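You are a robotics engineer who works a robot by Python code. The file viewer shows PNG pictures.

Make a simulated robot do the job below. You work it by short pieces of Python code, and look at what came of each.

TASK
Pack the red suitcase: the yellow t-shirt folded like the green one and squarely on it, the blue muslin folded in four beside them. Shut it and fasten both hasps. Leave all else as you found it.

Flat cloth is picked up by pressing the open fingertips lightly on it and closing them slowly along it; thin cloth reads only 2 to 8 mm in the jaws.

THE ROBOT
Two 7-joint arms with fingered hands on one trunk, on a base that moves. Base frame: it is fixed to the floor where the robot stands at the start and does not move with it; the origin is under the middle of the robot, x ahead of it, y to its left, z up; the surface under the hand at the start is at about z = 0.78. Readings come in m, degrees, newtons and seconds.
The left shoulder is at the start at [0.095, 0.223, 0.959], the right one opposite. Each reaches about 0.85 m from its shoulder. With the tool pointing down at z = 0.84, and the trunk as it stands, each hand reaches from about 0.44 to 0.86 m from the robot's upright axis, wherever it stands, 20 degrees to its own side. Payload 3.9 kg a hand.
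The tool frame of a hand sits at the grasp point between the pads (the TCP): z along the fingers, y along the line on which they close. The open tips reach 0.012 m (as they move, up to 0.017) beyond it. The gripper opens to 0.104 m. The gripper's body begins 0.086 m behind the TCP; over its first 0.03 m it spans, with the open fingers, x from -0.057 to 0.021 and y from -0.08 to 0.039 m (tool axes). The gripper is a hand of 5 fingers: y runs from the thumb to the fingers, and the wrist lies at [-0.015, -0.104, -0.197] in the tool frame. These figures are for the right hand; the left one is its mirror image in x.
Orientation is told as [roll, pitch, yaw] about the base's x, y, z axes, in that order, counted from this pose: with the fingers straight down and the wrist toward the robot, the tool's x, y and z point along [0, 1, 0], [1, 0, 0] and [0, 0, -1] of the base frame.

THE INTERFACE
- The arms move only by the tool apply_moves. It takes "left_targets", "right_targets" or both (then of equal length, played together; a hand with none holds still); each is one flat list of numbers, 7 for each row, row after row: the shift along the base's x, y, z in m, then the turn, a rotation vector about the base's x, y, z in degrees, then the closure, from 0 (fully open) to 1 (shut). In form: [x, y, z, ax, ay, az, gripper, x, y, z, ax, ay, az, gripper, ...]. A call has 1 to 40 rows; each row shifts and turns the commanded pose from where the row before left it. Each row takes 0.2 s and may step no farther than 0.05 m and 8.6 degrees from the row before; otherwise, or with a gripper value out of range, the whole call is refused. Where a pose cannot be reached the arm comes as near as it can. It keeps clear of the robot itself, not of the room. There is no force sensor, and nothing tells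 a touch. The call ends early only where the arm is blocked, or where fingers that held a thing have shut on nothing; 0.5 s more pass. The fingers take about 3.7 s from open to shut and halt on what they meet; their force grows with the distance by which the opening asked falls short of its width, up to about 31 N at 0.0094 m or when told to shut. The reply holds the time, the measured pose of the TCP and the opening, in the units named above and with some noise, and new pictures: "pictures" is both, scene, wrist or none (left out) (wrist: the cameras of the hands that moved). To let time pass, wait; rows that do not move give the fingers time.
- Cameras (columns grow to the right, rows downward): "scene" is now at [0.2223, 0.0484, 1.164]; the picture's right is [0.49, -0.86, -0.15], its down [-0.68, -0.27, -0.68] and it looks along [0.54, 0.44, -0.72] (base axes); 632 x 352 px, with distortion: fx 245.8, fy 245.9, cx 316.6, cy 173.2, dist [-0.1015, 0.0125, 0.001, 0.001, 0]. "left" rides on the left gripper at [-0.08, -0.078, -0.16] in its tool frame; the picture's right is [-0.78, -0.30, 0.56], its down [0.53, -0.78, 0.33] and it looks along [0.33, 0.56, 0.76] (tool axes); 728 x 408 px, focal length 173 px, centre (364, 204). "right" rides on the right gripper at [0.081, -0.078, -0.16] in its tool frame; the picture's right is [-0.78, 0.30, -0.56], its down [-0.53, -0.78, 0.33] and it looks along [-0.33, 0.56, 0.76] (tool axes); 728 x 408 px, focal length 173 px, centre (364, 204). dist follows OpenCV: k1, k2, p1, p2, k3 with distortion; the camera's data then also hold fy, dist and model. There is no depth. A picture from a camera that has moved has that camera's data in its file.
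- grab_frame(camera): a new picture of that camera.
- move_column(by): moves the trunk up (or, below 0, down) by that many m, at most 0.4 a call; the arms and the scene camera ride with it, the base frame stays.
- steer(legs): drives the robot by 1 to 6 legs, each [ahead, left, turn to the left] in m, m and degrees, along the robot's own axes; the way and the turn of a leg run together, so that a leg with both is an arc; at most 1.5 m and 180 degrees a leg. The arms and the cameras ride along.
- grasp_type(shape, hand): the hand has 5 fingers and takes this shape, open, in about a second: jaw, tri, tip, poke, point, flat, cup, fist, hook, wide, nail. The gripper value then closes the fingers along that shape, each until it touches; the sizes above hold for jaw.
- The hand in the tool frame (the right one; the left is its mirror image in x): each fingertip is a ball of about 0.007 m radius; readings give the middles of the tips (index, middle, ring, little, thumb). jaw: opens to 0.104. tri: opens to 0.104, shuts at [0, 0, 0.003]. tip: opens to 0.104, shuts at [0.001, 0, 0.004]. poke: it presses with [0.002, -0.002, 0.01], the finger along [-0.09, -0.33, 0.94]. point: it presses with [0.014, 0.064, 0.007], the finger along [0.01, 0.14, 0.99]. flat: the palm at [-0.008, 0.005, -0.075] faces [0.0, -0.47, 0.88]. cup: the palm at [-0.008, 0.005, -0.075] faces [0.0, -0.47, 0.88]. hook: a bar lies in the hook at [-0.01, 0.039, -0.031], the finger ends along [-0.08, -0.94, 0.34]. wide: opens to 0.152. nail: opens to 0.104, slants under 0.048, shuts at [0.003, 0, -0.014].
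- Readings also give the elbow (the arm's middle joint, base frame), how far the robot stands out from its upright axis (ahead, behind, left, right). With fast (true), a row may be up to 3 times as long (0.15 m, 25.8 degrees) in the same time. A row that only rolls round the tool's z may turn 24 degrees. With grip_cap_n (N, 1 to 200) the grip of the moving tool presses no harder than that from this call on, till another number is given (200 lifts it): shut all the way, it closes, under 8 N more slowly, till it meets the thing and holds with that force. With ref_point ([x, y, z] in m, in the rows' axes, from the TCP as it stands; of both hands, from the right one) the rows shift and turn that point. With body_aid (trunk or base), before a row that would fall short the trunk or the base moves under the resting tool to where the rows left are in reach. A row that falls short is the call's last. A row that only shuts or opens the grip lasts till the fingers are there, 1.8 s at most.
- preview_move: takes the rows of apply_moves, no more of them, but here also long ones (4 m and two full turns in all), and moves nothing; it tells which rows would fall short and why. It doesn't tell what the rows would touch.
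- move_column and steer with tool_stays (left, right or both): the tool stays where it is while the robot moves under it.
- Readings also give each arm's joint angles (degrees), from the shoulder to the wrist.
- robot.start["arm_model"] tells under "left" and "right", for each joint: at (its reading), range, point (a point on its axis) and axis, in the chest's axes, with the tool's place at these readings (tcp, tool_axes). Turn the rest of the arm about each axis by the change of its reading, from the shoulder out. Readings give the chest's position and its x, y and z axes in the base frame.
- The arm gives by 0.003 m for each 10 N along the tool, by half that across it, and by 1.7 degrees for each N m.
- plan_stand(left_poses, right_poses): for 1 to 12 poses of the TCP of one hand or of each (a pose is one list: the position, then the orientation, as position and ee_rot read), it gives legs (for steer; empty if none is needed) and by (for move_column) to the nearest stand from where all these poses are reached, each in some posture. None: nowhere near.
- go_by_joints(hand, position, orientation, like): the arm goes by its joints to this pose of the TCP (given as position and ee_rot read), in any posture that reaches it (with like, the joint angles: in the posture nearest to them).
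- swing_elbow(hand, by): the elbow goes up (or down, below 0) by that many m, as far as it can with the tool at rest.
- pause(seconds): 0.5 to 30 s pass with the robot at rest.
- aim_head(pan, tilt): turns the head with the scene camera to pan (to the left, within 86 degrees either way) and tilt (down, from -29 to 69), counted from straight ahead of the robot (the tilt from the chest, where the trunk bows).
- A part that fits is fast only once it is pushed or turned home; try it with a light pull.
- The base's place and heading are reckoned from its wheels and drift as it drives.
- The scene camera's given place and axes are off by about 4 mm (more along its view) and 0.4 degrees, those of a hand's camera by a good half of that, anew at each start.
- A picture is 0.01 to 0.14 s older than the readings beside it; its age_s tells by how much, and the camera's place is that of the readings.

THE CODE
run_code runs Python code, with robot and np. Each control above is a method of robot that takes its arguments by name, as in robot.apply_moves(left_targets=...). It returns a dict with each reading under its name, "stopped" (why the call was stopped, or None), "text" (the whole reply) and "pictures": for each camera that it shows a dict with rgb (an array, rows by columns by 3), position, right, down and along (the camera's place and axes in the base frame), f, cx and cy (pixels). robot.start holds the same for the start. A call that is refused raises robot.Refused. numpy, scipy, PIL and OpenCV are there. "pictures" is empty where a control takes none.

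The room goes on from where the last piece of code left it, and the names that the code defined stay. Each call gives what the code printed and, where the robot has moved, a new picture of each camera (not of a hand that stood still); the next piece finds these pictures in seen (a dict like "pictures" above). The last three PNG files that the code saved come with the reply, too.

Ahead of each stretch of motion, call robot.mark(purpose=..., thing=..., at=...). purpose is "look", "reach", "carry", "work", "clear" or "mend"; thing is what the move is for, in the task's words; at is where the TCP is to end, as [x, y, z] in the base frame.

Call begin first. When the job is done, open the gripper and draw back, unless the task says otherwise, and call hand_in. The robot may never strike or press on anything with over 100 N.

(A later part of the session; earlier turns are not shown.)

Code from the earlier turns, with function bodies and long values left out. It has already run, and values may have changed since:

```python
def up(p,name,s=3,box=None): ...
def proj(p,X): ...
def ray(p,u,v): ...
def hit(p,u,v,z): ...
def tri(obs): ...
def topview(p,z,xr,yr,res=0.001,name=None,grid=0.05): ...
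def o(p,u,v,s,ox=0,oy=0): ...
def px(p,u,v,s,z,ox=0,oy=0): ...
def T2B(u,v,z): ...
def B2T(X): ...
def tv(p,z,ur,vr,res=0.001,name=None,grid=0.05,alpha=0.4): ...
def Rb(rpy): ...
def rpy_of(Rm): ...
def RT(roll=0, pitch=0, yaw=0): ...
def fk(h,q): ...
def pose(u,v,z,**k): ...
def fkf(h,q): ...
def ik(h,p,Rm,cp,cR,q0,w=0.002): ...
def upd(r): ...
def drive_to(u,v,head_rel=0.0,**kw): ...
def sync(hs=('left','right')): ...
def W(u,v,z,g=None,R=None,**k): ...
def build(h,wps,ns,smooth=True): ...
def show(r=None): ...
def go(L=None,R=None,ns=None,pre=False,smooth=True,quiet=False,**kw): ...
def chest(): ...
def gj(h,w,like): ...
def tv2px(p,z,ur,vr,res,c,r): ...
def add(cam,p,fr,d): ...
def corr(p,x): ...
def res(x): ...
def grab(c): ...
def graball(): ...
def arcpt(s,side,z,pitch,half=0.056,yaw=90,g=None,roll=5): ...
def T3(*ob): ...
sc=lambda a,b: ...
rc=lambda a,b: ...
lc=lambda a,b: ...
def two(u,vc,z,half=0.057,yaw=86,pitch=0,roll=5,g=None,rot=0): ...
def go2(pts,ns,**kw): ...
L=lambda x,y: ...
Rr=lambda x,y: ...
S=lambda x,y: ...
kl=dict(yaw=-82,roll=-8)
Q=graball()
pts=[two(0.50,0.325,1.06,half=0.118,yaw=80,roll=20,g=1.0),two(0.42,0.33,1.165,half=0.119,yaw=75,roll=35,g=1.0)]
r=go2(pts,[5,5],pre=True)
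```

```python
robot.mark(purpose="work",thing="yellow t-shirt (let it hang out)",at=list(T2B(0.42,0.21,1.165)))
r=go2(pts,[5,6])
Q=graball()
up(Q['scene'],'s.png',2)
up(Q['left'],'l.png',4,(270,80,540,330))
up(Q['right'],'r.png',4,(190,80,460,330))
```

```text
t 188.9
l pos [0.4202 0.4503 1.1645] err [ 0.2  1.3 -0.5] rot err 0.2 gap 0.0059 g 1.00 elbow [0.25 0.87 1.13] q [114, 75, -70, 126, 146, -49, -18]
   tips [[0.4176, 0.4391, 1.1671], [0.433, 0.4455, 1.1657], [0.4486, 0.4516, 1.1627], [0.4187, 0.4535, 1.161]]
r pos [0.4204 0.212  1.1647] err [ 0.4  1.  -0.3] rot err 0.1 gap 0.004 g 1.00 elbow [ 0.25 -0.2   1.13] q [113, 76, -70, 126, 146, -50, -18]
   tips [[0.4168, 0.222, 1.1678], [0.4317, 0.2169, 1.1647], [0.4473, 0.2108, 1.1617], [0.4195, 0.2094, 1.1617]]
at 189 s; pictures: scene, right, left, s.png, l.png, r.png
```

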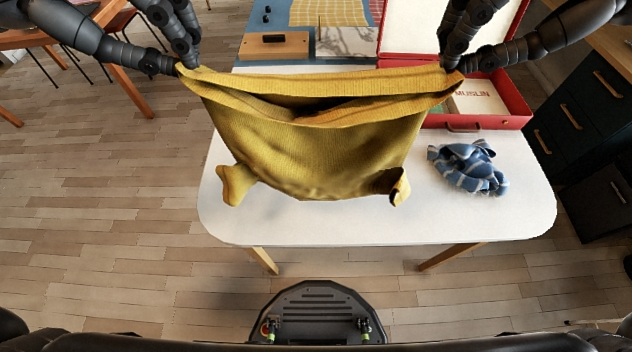

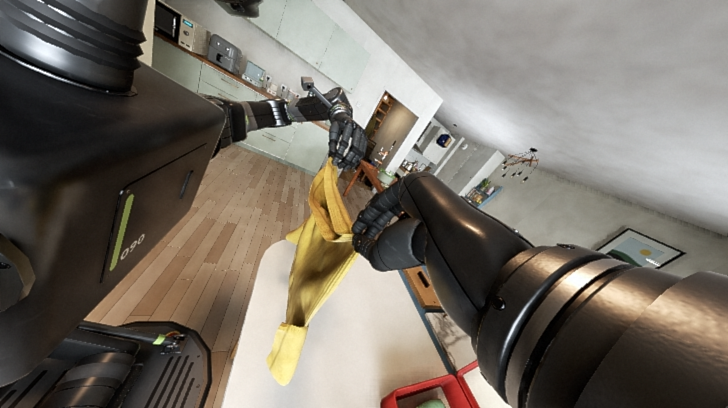

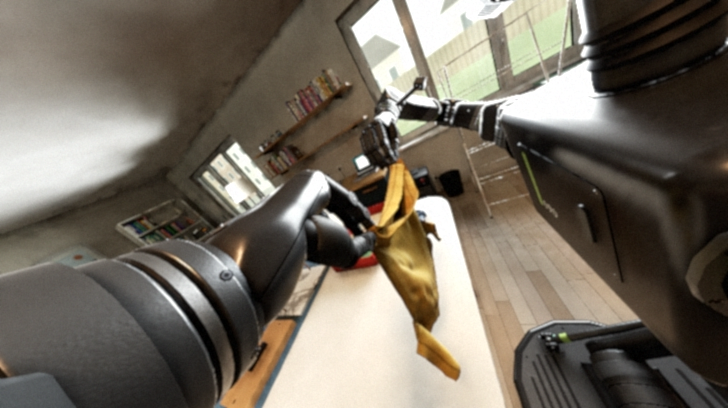

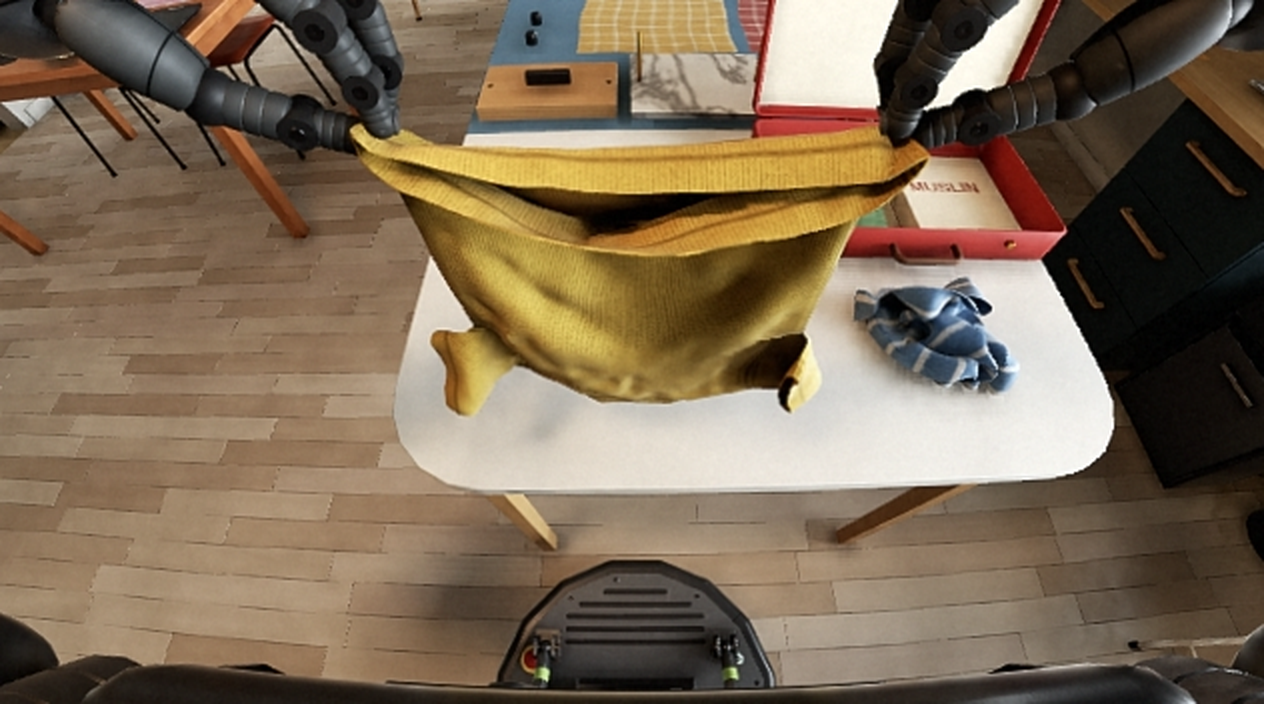

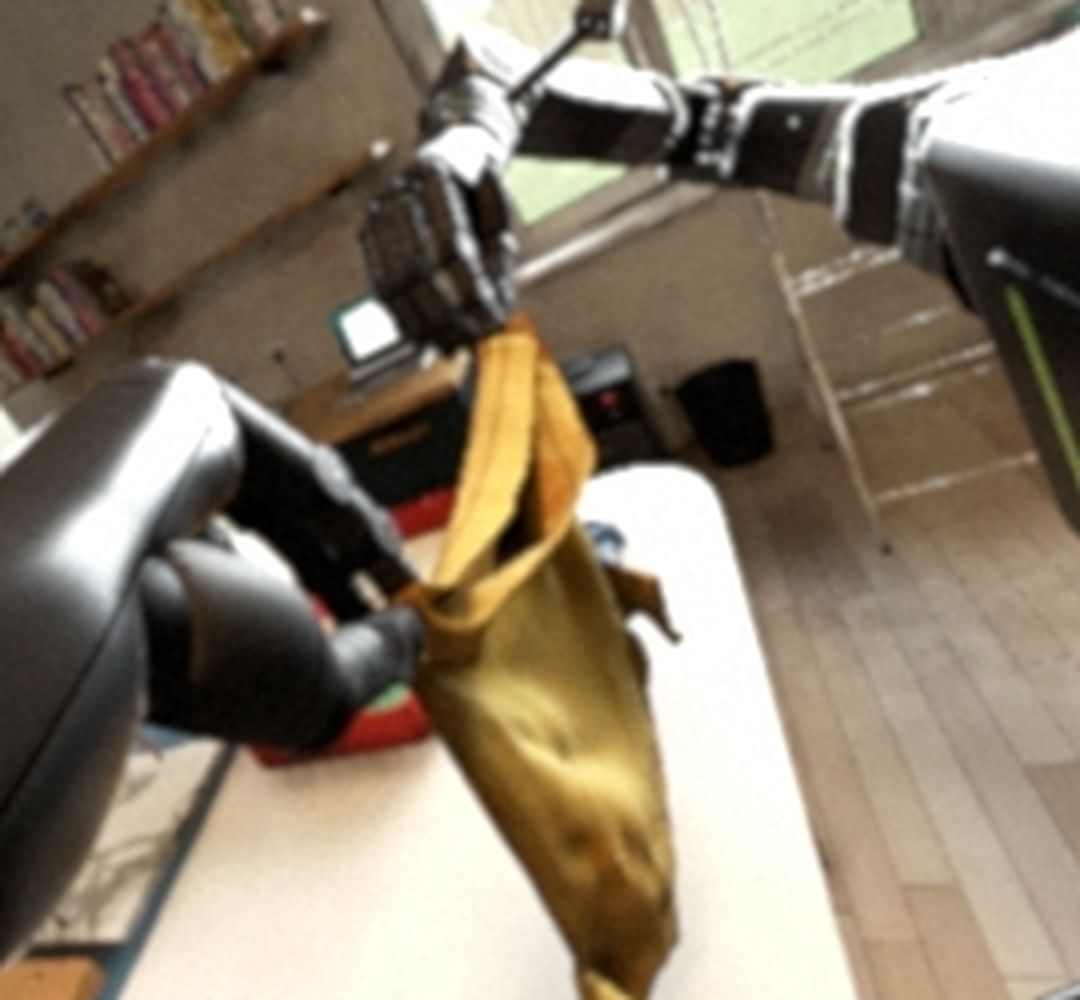

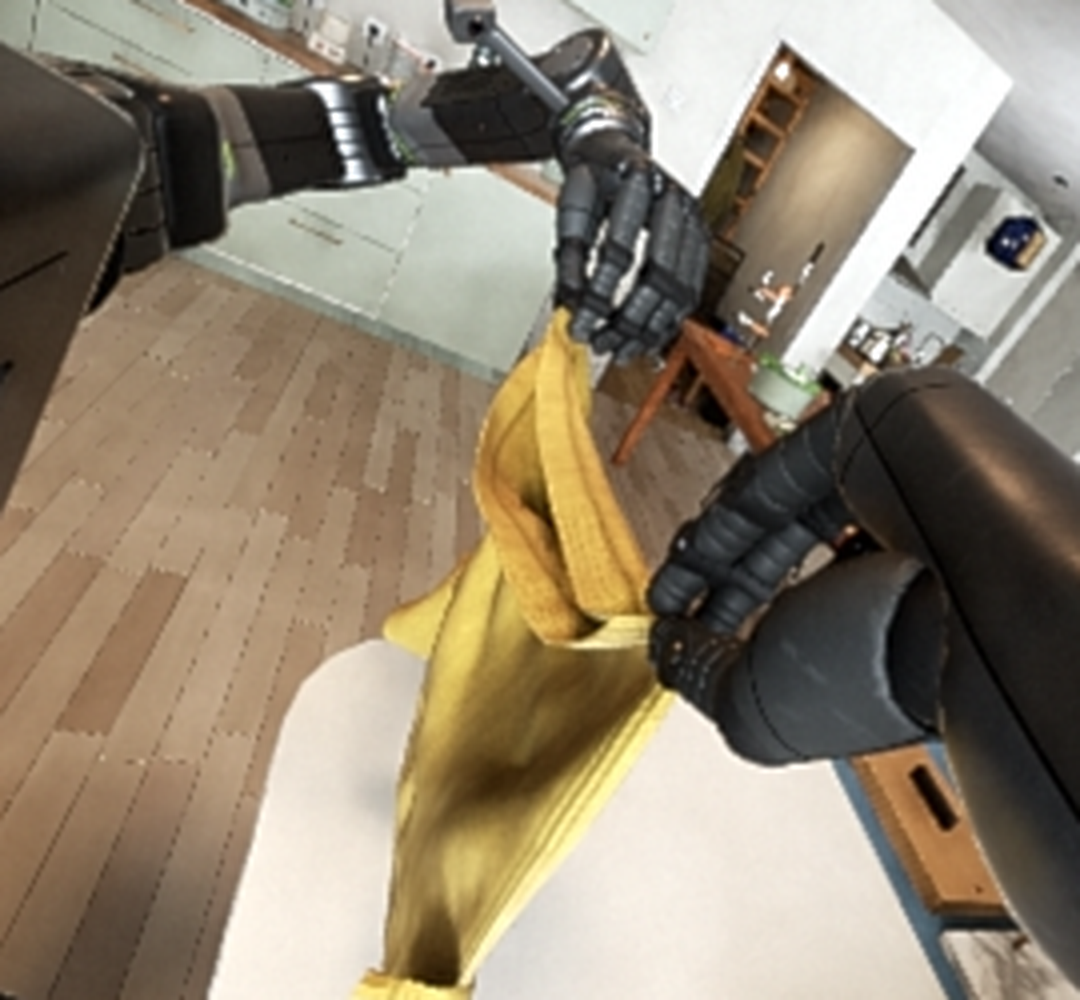

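```python
pts=[two(0.35,0.335,1.145,half=0.120,yaw=68,roll=35,g=1.0),
     two(0.35,0.335,1.00,half=0.121,yaw=68,roll=25,g=1.0),
     two(0.42,0.335,0.90,half=0.122,yaw=70,roll=18,g=1.0),
     two(0.58,0.335,0.835,half=0.123,yaw=76,roll=12,pitch=5,g=1.0),
     two(0.745,0.335,0.812,half=0.124,yaw=72,roll=10,pitch=8,g=1.0)]
r=go2(pts,[3,4,4,6,7],pre=True)
print(r['text'][:600])
print(chest())
```

```text
left rows 24 max step 0.045 m 2.5 deg
right rows 24 max step 0.045 m 2.5 deg
left hand would fall short: row 5, 6, 7, 8 (row 5: joint 4 at its end (1 is at the shoulder); short by 0.026 m and 2.0 degrees; another posture of the arm reaches the last pose; with body_aid the robot looks for a place from which the rows are in reach)
right hand would fall short: row 5, 6, 7, 8 (row 5: joint 4 at its end (1 is at the shoulder); short by 0.029 m and 2.0 degrees; another posture of the arm reaches the last pose; with body_aid the robot looks for a place from which the rows are in reach)
left fingertips at the last pose, as now bent (base frame): [[0.573, 0.651, 0.81], [0.586, 0.662, 0.809], [0.598, 0.674, 0.806], [0.612, 0.684, 0.816], [0.57, 0.667, 0.81]]
right fingertips at the last pose, as now bent (base frame): [[0.641, 0.435, 0.811], [0.657, 0.434, 0.808], [0.674, 0.431, 0.807], [0.692, 0.431, 0.817], [0.647, 0.423, 0.811]]
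left hand would fall short: row 5, 6, 7, 8 (row 5: joint 4 at its end (1 is at the shoulder); short by 0.026 m and 2.0 degrees; another posture of the arm reaches the last pose; with body_aid the robot looks for a place from which the rows are in reach)
right hand would fall short: row 5, 6, 7, 8 (row 5: joint 4 at its end (1 is at the shoulder); short by 0.029 m and 2.0 degrees; another posture of the arm reaches the last pose; with body_aid the robot looks for a place from which the rows are in reach)
left fingertips at the last pose, as now bent (base frame): [[0.573, 0.651, 0.81], [0.586, 
(array([0.0104, 0.3526, 1.0947]), array([[ 0.947 , -0.3013,  0.1116],
       [ 0.2993,  0.9535,  0.0353],
       [-0.1171,  0.    ,  0.9931]]))
at 192 s; pictures: scene
```

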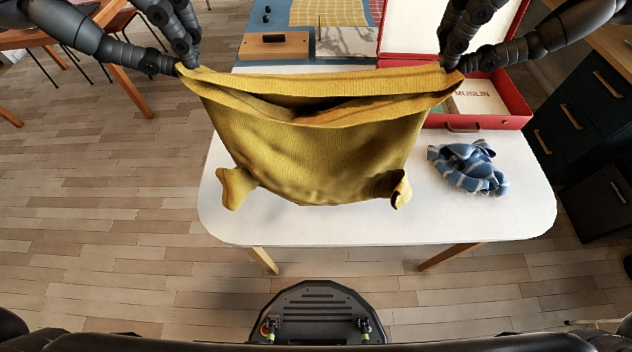

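```python
pts=[two(0.35,0.335,1.145,half=0.120,yaw=80,roll=32,pitch=10,g=1.0),
     two(0.35,0.335,1.00,half=0.121,yaw=84,roll=25,pitch=18,g=1.0),
     two(0.42,0.335,0.90,half=0.122,yaw=84,roll=18,pitch=18,g=1.0),
     two(0.58,0.335,0.835,half=0.123,yaw=80,roll=12,pitch=15,g=1.0),
     two(0.745,0.335,0.812,half=0.124,yaw=72,roll=10,pitch=8,g=1.0)]
r=go2(pts,[3,4,4,6,7],pre=True)
if 'every row' in r['text']:
    robot.mark(purpose="work",thing="yellow t-shirt (draw it flat onto the table)",at=list(T2B(0.745,0.211,0.812)))
    r=go2(pts,[3,4,4,6,7])
    Q=graball()
    up(Q['scene'],'s.png',2)
    tv(Q['scene'],0.785,(0.33,0.88),(0.05,0.62),0.0006,'tv.png',0.05)
```

```text
left rows 24 max step 0.045 m 3.8 deg
right rows 24 max step 0.045 m 3.8 deg
every row is in reach
left fingertips at the last pose, as now bent (base frame): [[0.573, 0.651, 0.81], [0.586, 0.662, 0.809], [0.598, 0.674, 0.806], [0.612, 0.684, 0.816], [0.57, 0.667, 0.81]]
right fingertips at the last pose, as now bent (base frame): [[0.641, 0.435, 0.811], [0.657, 0.434, 0.808], [0.674, 0.431, 0.807], [0.692, 0.431, 0.817], [0.647, 0.423, 0.811]]
t 197.6
l pos [0.7462 0.4603 0.8114] err [ 1.2  1.3 -0.6] rot err 0.2 gap 0.0059 g 1.00 elbow [0.46 0.67 1.04] q [88, 23, -92, 40, 134, -67, -66]
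   tips [[0.7436, 0.4491, 0.8093], [0.7588, 0.4558, 0.8085], [0.7741, 0.463, 0.8063], [0.7444, 0.4646, 0.8099]]
r pos [0.7458 0.2116 0.8119] err [ 0.8  0.6 -0.1] rot err 0.4 gap 0.004 g 1.00 elbow [0.46 0.   1.04] q [88, 23, -90, 40, 132, -67, -64]
   tips [[0.7422, 0.2221, 0.8109], [0.7567, 0.2158, 0.8082], [0.772, 0.2087, 0.8058], [0.7445, 0.208, 0.8104]]
at 198 s; pictures: scene, right, left, s.png, tv.png
```

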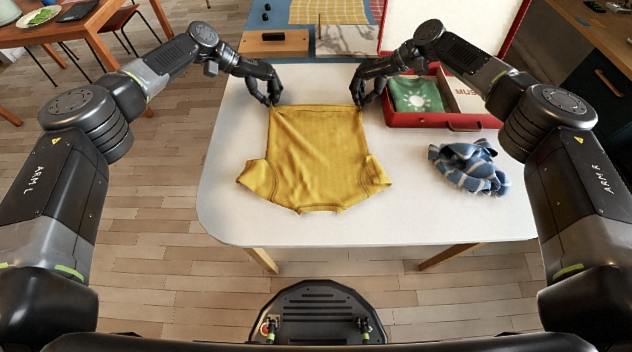

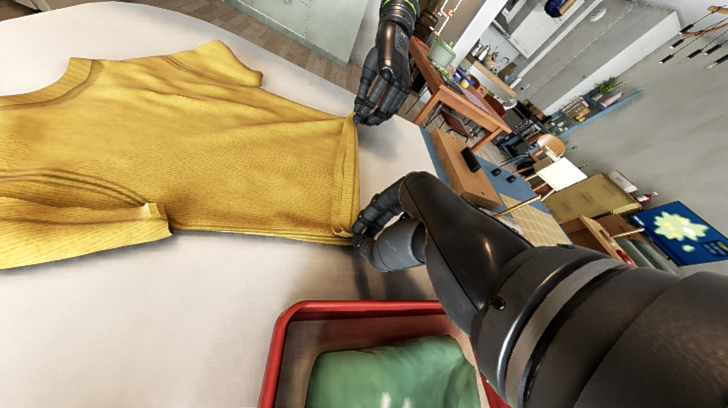

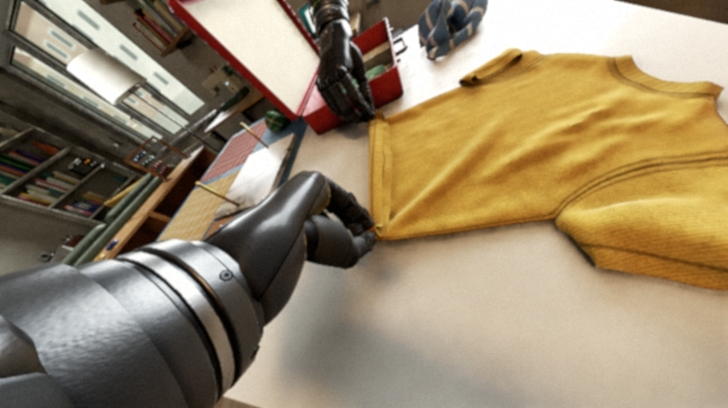

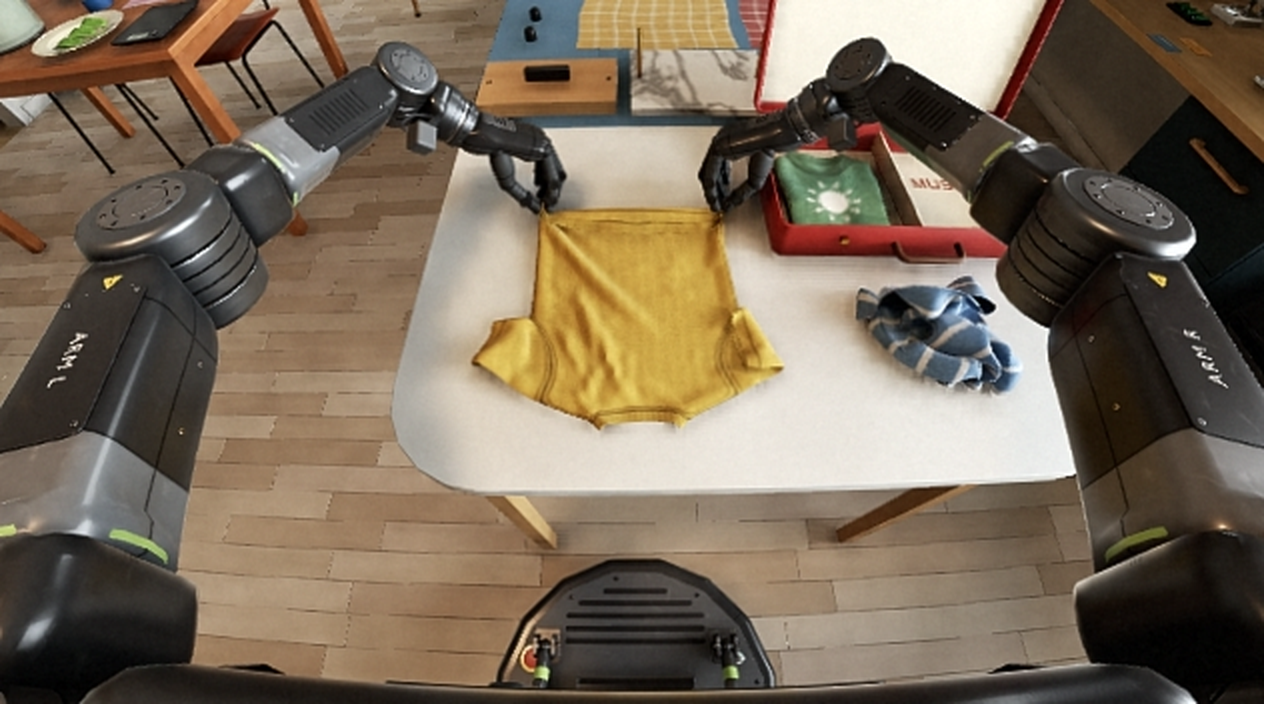

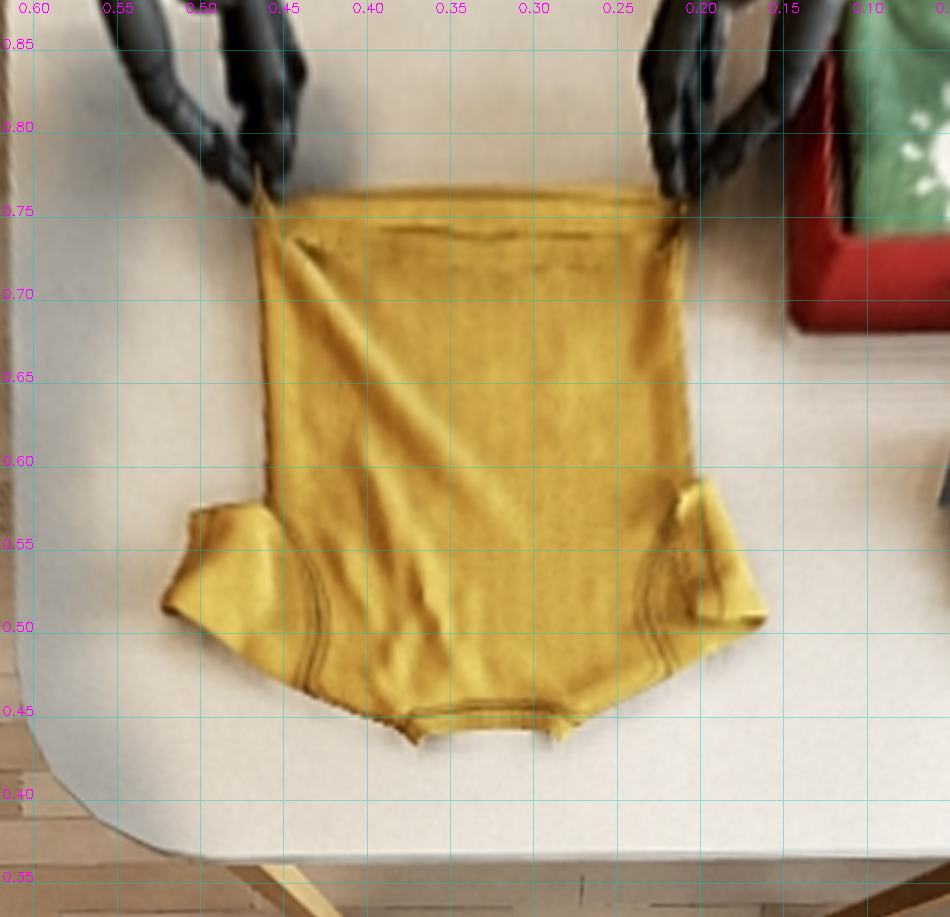

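```python
robot.mark(purpose="clear",thing="yellow t-shirt",at=list(T2B(0.745,0.215,0.87)))
pts=[two(0.748,0.335,0.812,half=0.124,yaw=72,roll=10,pitch=8,g=0.8),
     two(0.752,0.335,0.865,half=0.126,yaw=70,roll=8,pitch=3,g=0.78)]
r=go2(pts,[4,3],quiet=True)
Q=graball()
tv(Q['scene'],0.785,(0.33,0.88),(0.05,0.62),0.0006,'tv.png',0.05)
```

```text
at 201 s; pictures: scene, right, left, tv.png
```

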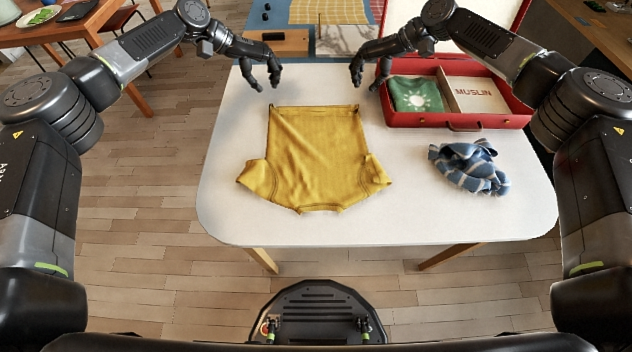

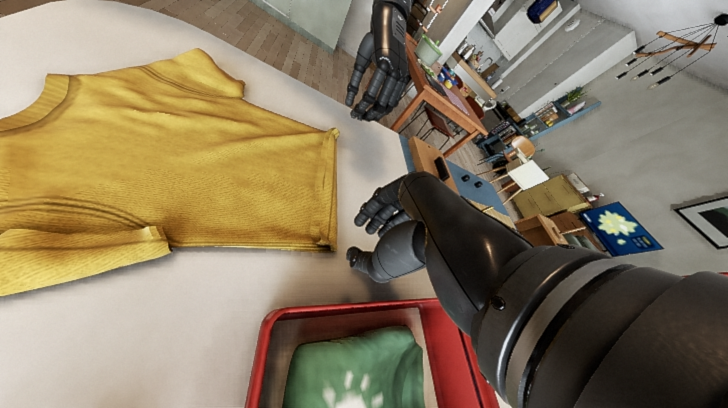

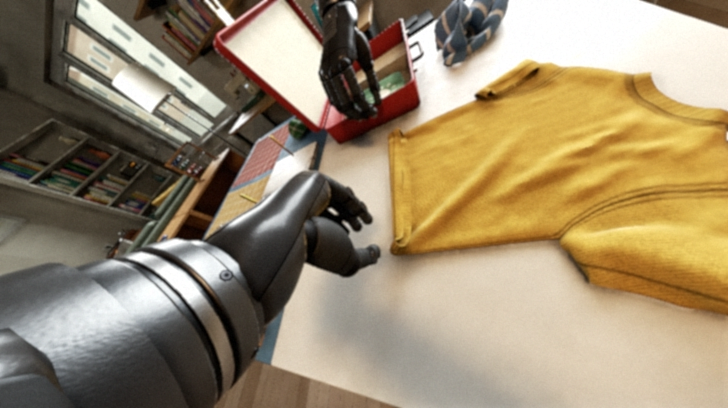

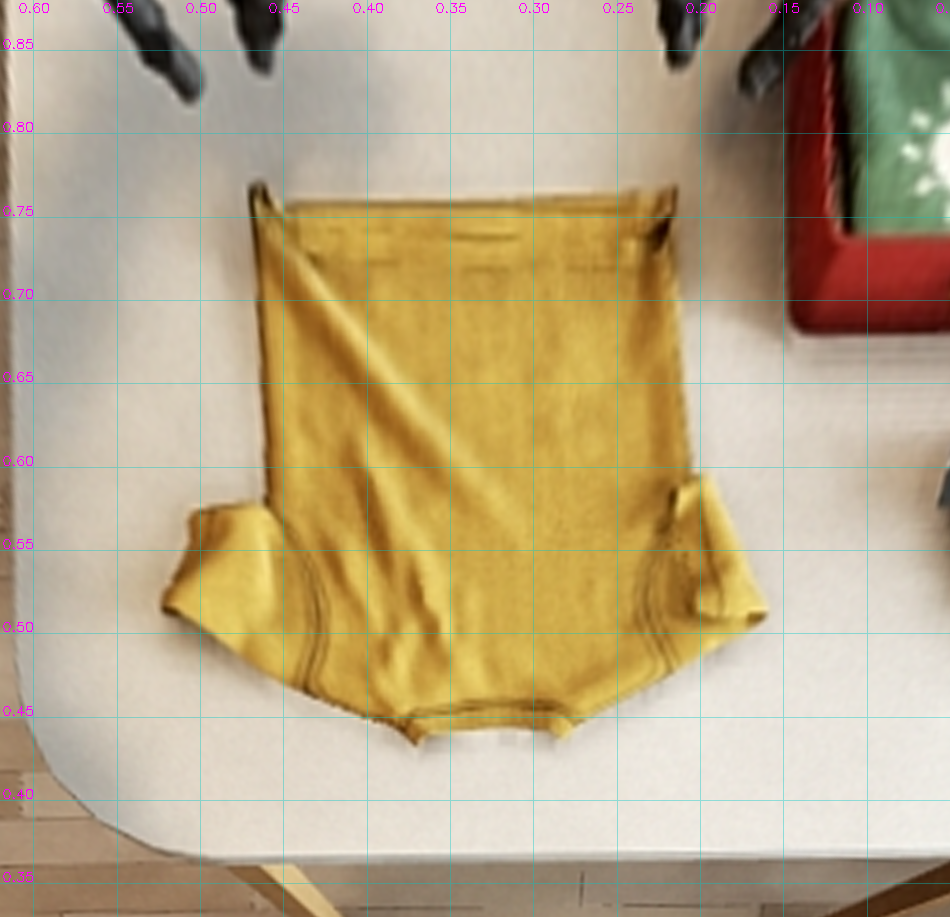

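```python
up(Q['left'],'l.png',6,(360,110,470,270))
up(Q['right'],'r.png',6,(270,110,380,270))
up(Q['scene'],'s.png',6,(225,90,405,225))
```

```text
at 201 s; pictures: l.png, r.png, s.png
```

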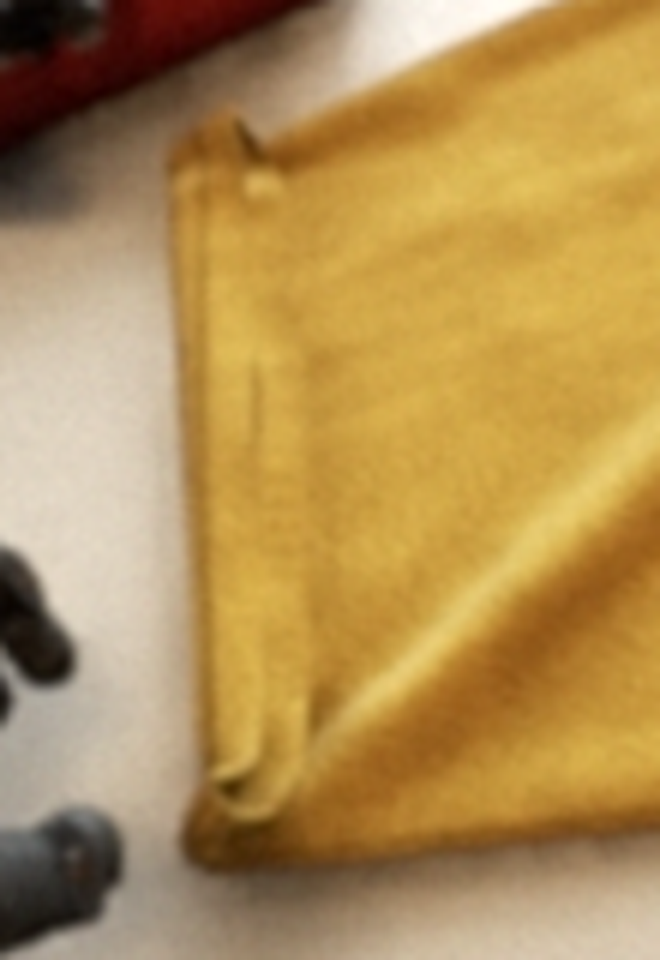

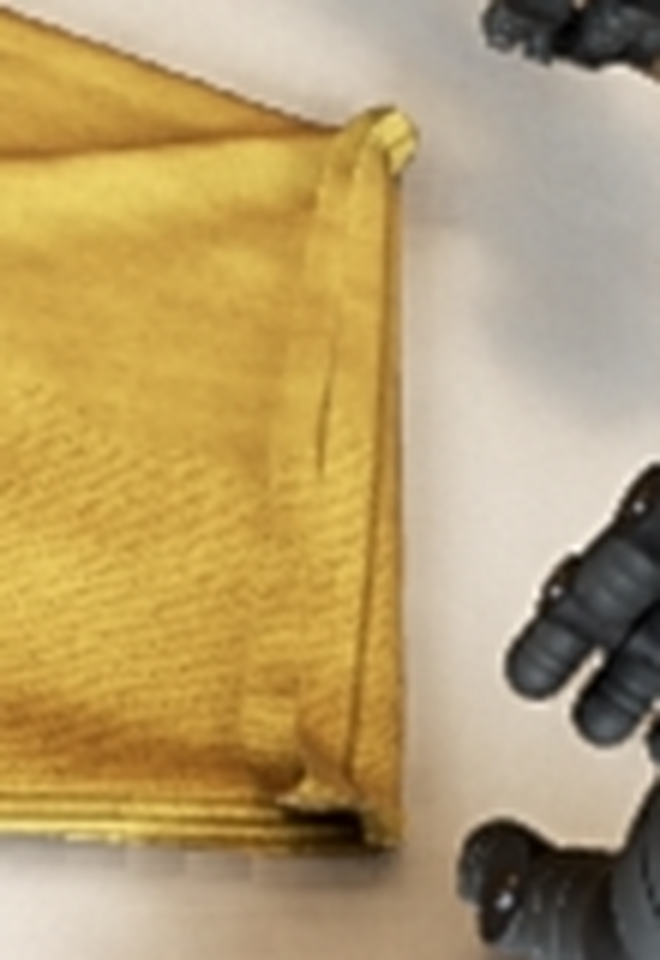

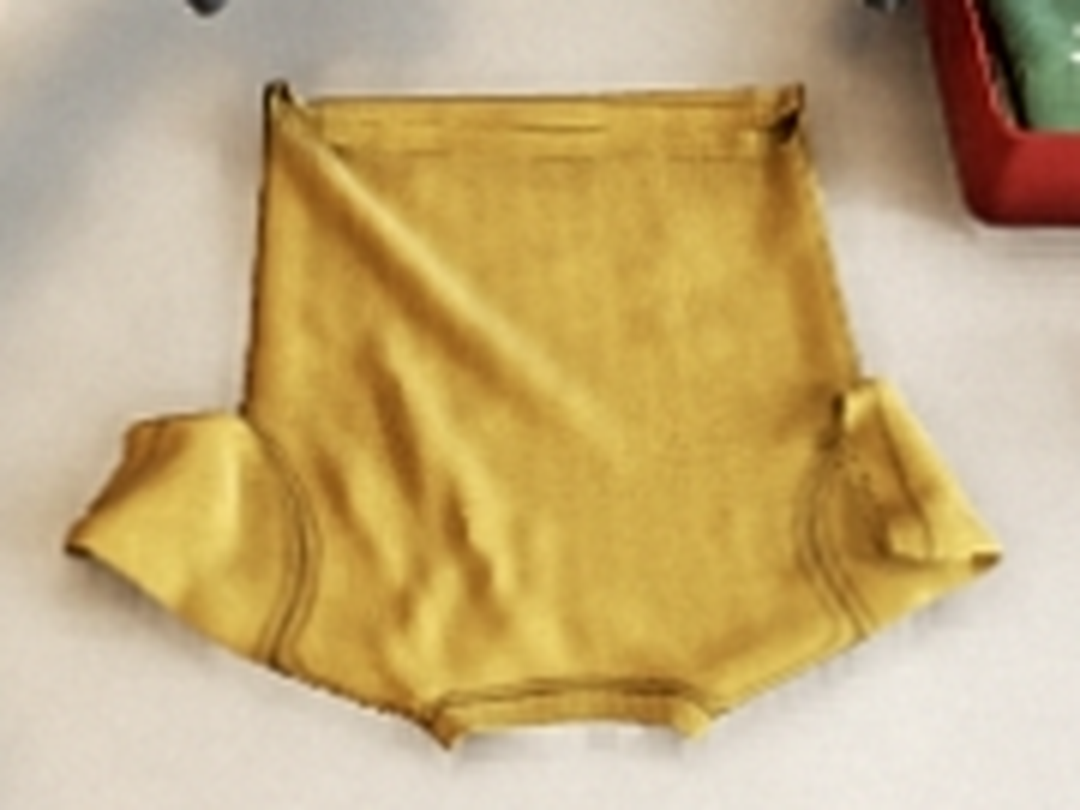

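```python
robot.mark(purpose="work",thing="yellow t-shirt (brush the hem flat)",at=list(T2B(0.80,0.26,0.803)))
pts=[two(0.715,0.337,0.84,half=0.085,yaw=76,roll=1,g=0.62),two(0.70,0.337,0.808,half=0.078,yaw=78,roll=1,g=0.58)]
r=go2(pts,[3,3])
```

```text
t 202.5
l pos [0.7008 0.4159 0.8078] err [ 0.8  0.9 -0.2] rot err 0.2 gap 0.0416 g 0.58 elbow [0.45 0.7  1.07] q [94, 29, -100, 69, 121, -50, -51]
   tips [[0.7013, 0.3878, 0.804], [0.7176, 0.3907, 0.8037], [0.7341, 0.3934, 0.8074], [0.6952, 0.4443, 0.8043]]
r pos [0.7004 0.2606 0.8083] err [0.4 1.6 0.3] rot err 0.2 gap 0.0432 g 0.58 elbow [ 0.45 -0.03  1.07] q [94, 28, -100, 69, 120, -50, -50]
   tips [[0.7008, 0.2899, 0.8047], [0.7173, 0.2862, 0.805], [0.734, 0.283, 0.8089], [0.6951, 0.231, 0.8048]]
at 203 s; pictures: scene, right, left
```

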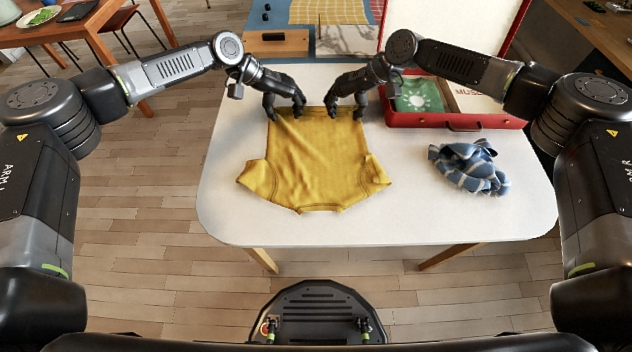

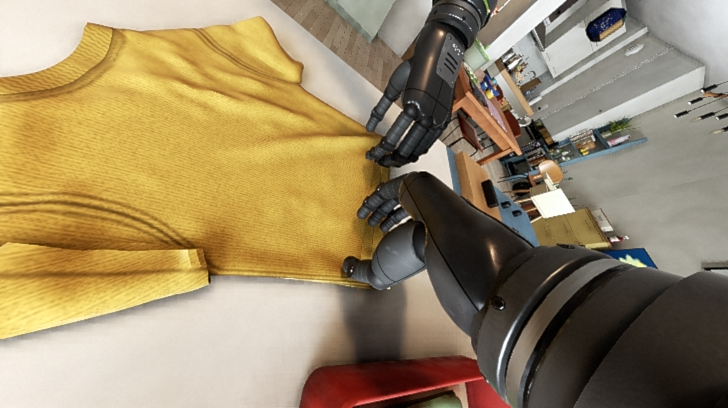

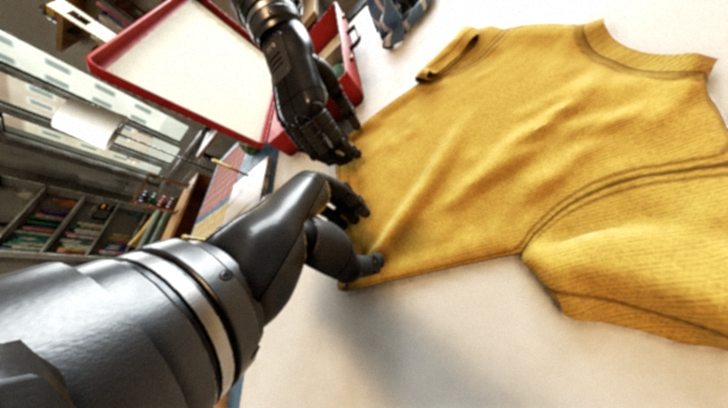

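```python
pts=[two(0.706,0.337,0.7985,half=0.078,yaw=78,roll=1,g=0.58),two(0.795,0.337,0.7985,half=0.079,yaw=68,roll=1,g=0.58),two(0.80,0.337,0.85,half=0.085,yaw=64,roll=2,g=0.62)]
r=go2(pts,[1,6,3],pre=True)
if 'every row' in r['text']:
    r=go2(pts,[1,6,3],quiet=True)
    Q=graball()
    tv(Q['scene'],0.785,(0.33,0.88),(0.05,0.62),0.0006,'tv.png',0.05)
```

```text
left rows 10 max step 0.024 m 1.7 deg
right rows 10 max step 0.024 m 1.7 deg
every row is in reach
left fingertips at the last pose, as now bent (base frame): [[0.652, 0.62, 0.847], [0.665, 0.63, 0.847], [0.677, 0.642, 0.849], [0.688, 0.651, 0.862], [0.617, 0.665, 0.846]]
right fingertips at the last pose, as now bent (base frame): [[0.686, 0.512, 0.847], [0.703, 0.51, 0.847], [0.72, 0.507, 0.851], [0.735, 0.506, 0.863], [0.684, 0.453, 0.846]]
at 205 s; pictures: scene, right, left, tv.png
```

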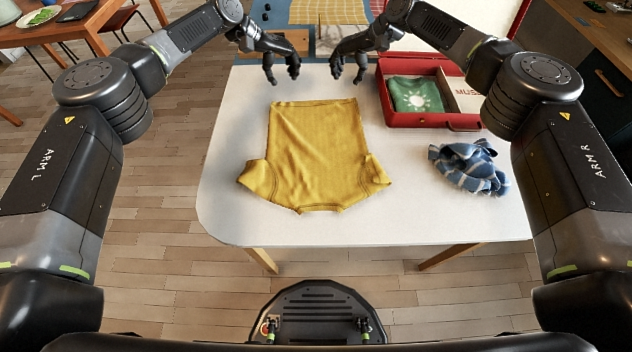

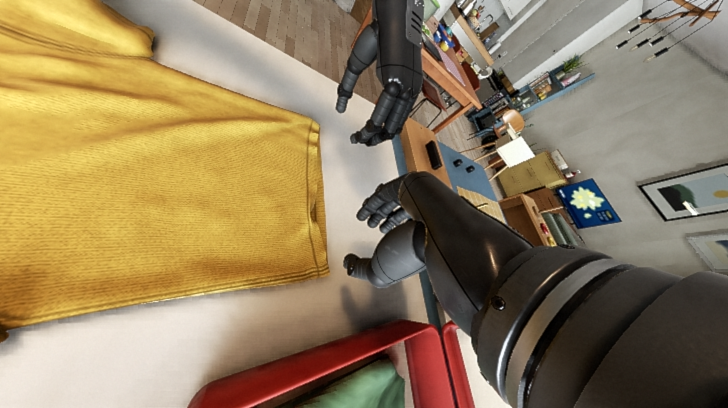

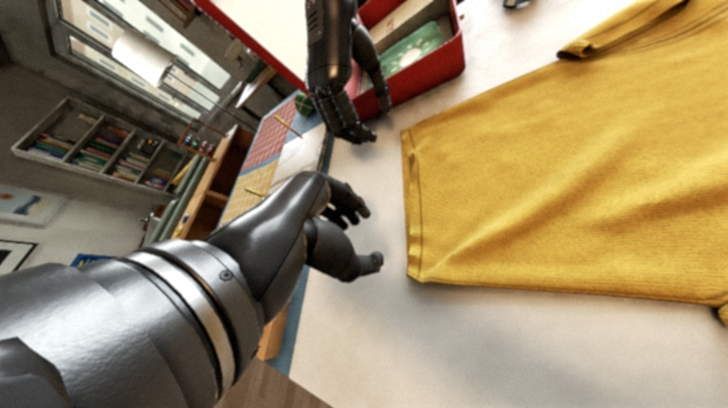

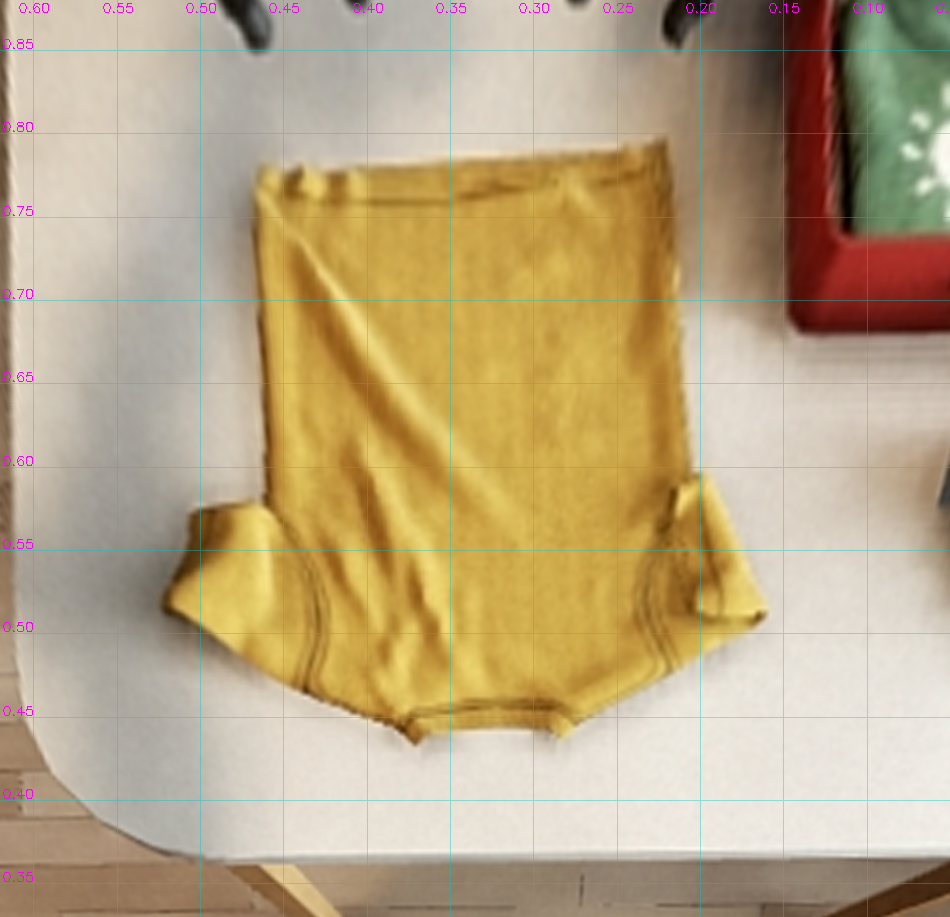

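```python
kl=dict(yaw=-76,roll=-3); kr=dict(yaw=74,roll=-3)
Lw=[W(0.775,0.45,0.85,0.74,yaw=-72,roll=-3),W(0.755,0.462,0.835,0.77,**kl)]
Rw=[W(0.64,0.36,0.875,0.7,yaw=70,roll=0),W(0.538,0.509,0.84,0.72,**kr)]
r=go(Lw,Rw,[5,6],pre=True)
if 'every row' in r['text']:
    robot.mark(purpose="reach",thing="yellow t-shirt left side (hem corner and sleeve)",at=list(T2B(0.538,0.509,0.793)))
    r=go(Lw,Rw,[5,6])
    Q=graball()
    up(Q['left'],'l.png',2); up(Q['right'],'r.png',2)
```

```text
left rows 11 max step 0.009 m 1.6 deg
right rows 11 max step 0.044 m 1.3 deg
every row is in reach
left fingertips at the last pose, as now bent (base frame): [[0.591, 0.642, 0.832], [0.605, 0.651, 0.832], [0.619, 0.659, 0.835], [0.633, 0.665, 0.848], [0.567, 0.692, 0.83]]
right fingertips at the last pose, as now bent (base frame): [[0.354, 0.674, 0.835], [0.371, 0.676, 0.835], [0.387, 0.676, 0.839], [0.401, 0.679, 0.851], [0.361, 0.622, 0.838]]
t 208.5
l pos [0.7549 0.4638 0.8347] err [-0.1  1.8 -0.3] rot err 0.4 gap 0.0255 g 0.77 elbow [0.46 0.68 1.07] q [93, 26, -95, 50, 128, -61, -63]
   tips [[0.7534, 0.4433, 0.8315], [0.7707, 0.448, 0.8316], [0.7857, 0.4514, 0.8353], [0.75, 0.4827, 0.8302]]
r pos [0.5389 0.511  0.8395] err [ 0.9  2.  -0.5] rot err 0.2 gap 0.0282 g 0.72 elbow [0.47 0.14 1.16] q [112, -2, -115, 89, 95, -32, 18]
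   tips [[0.5387, 0.5323, 0.8347], [0.556, 0.529, 0.8349], [0.5707, 0.5245, 0.8389], [0.5329, 0.4894, 0.8379]]
at 209 s; pictures: scene, right, left, l.png, r.png
```

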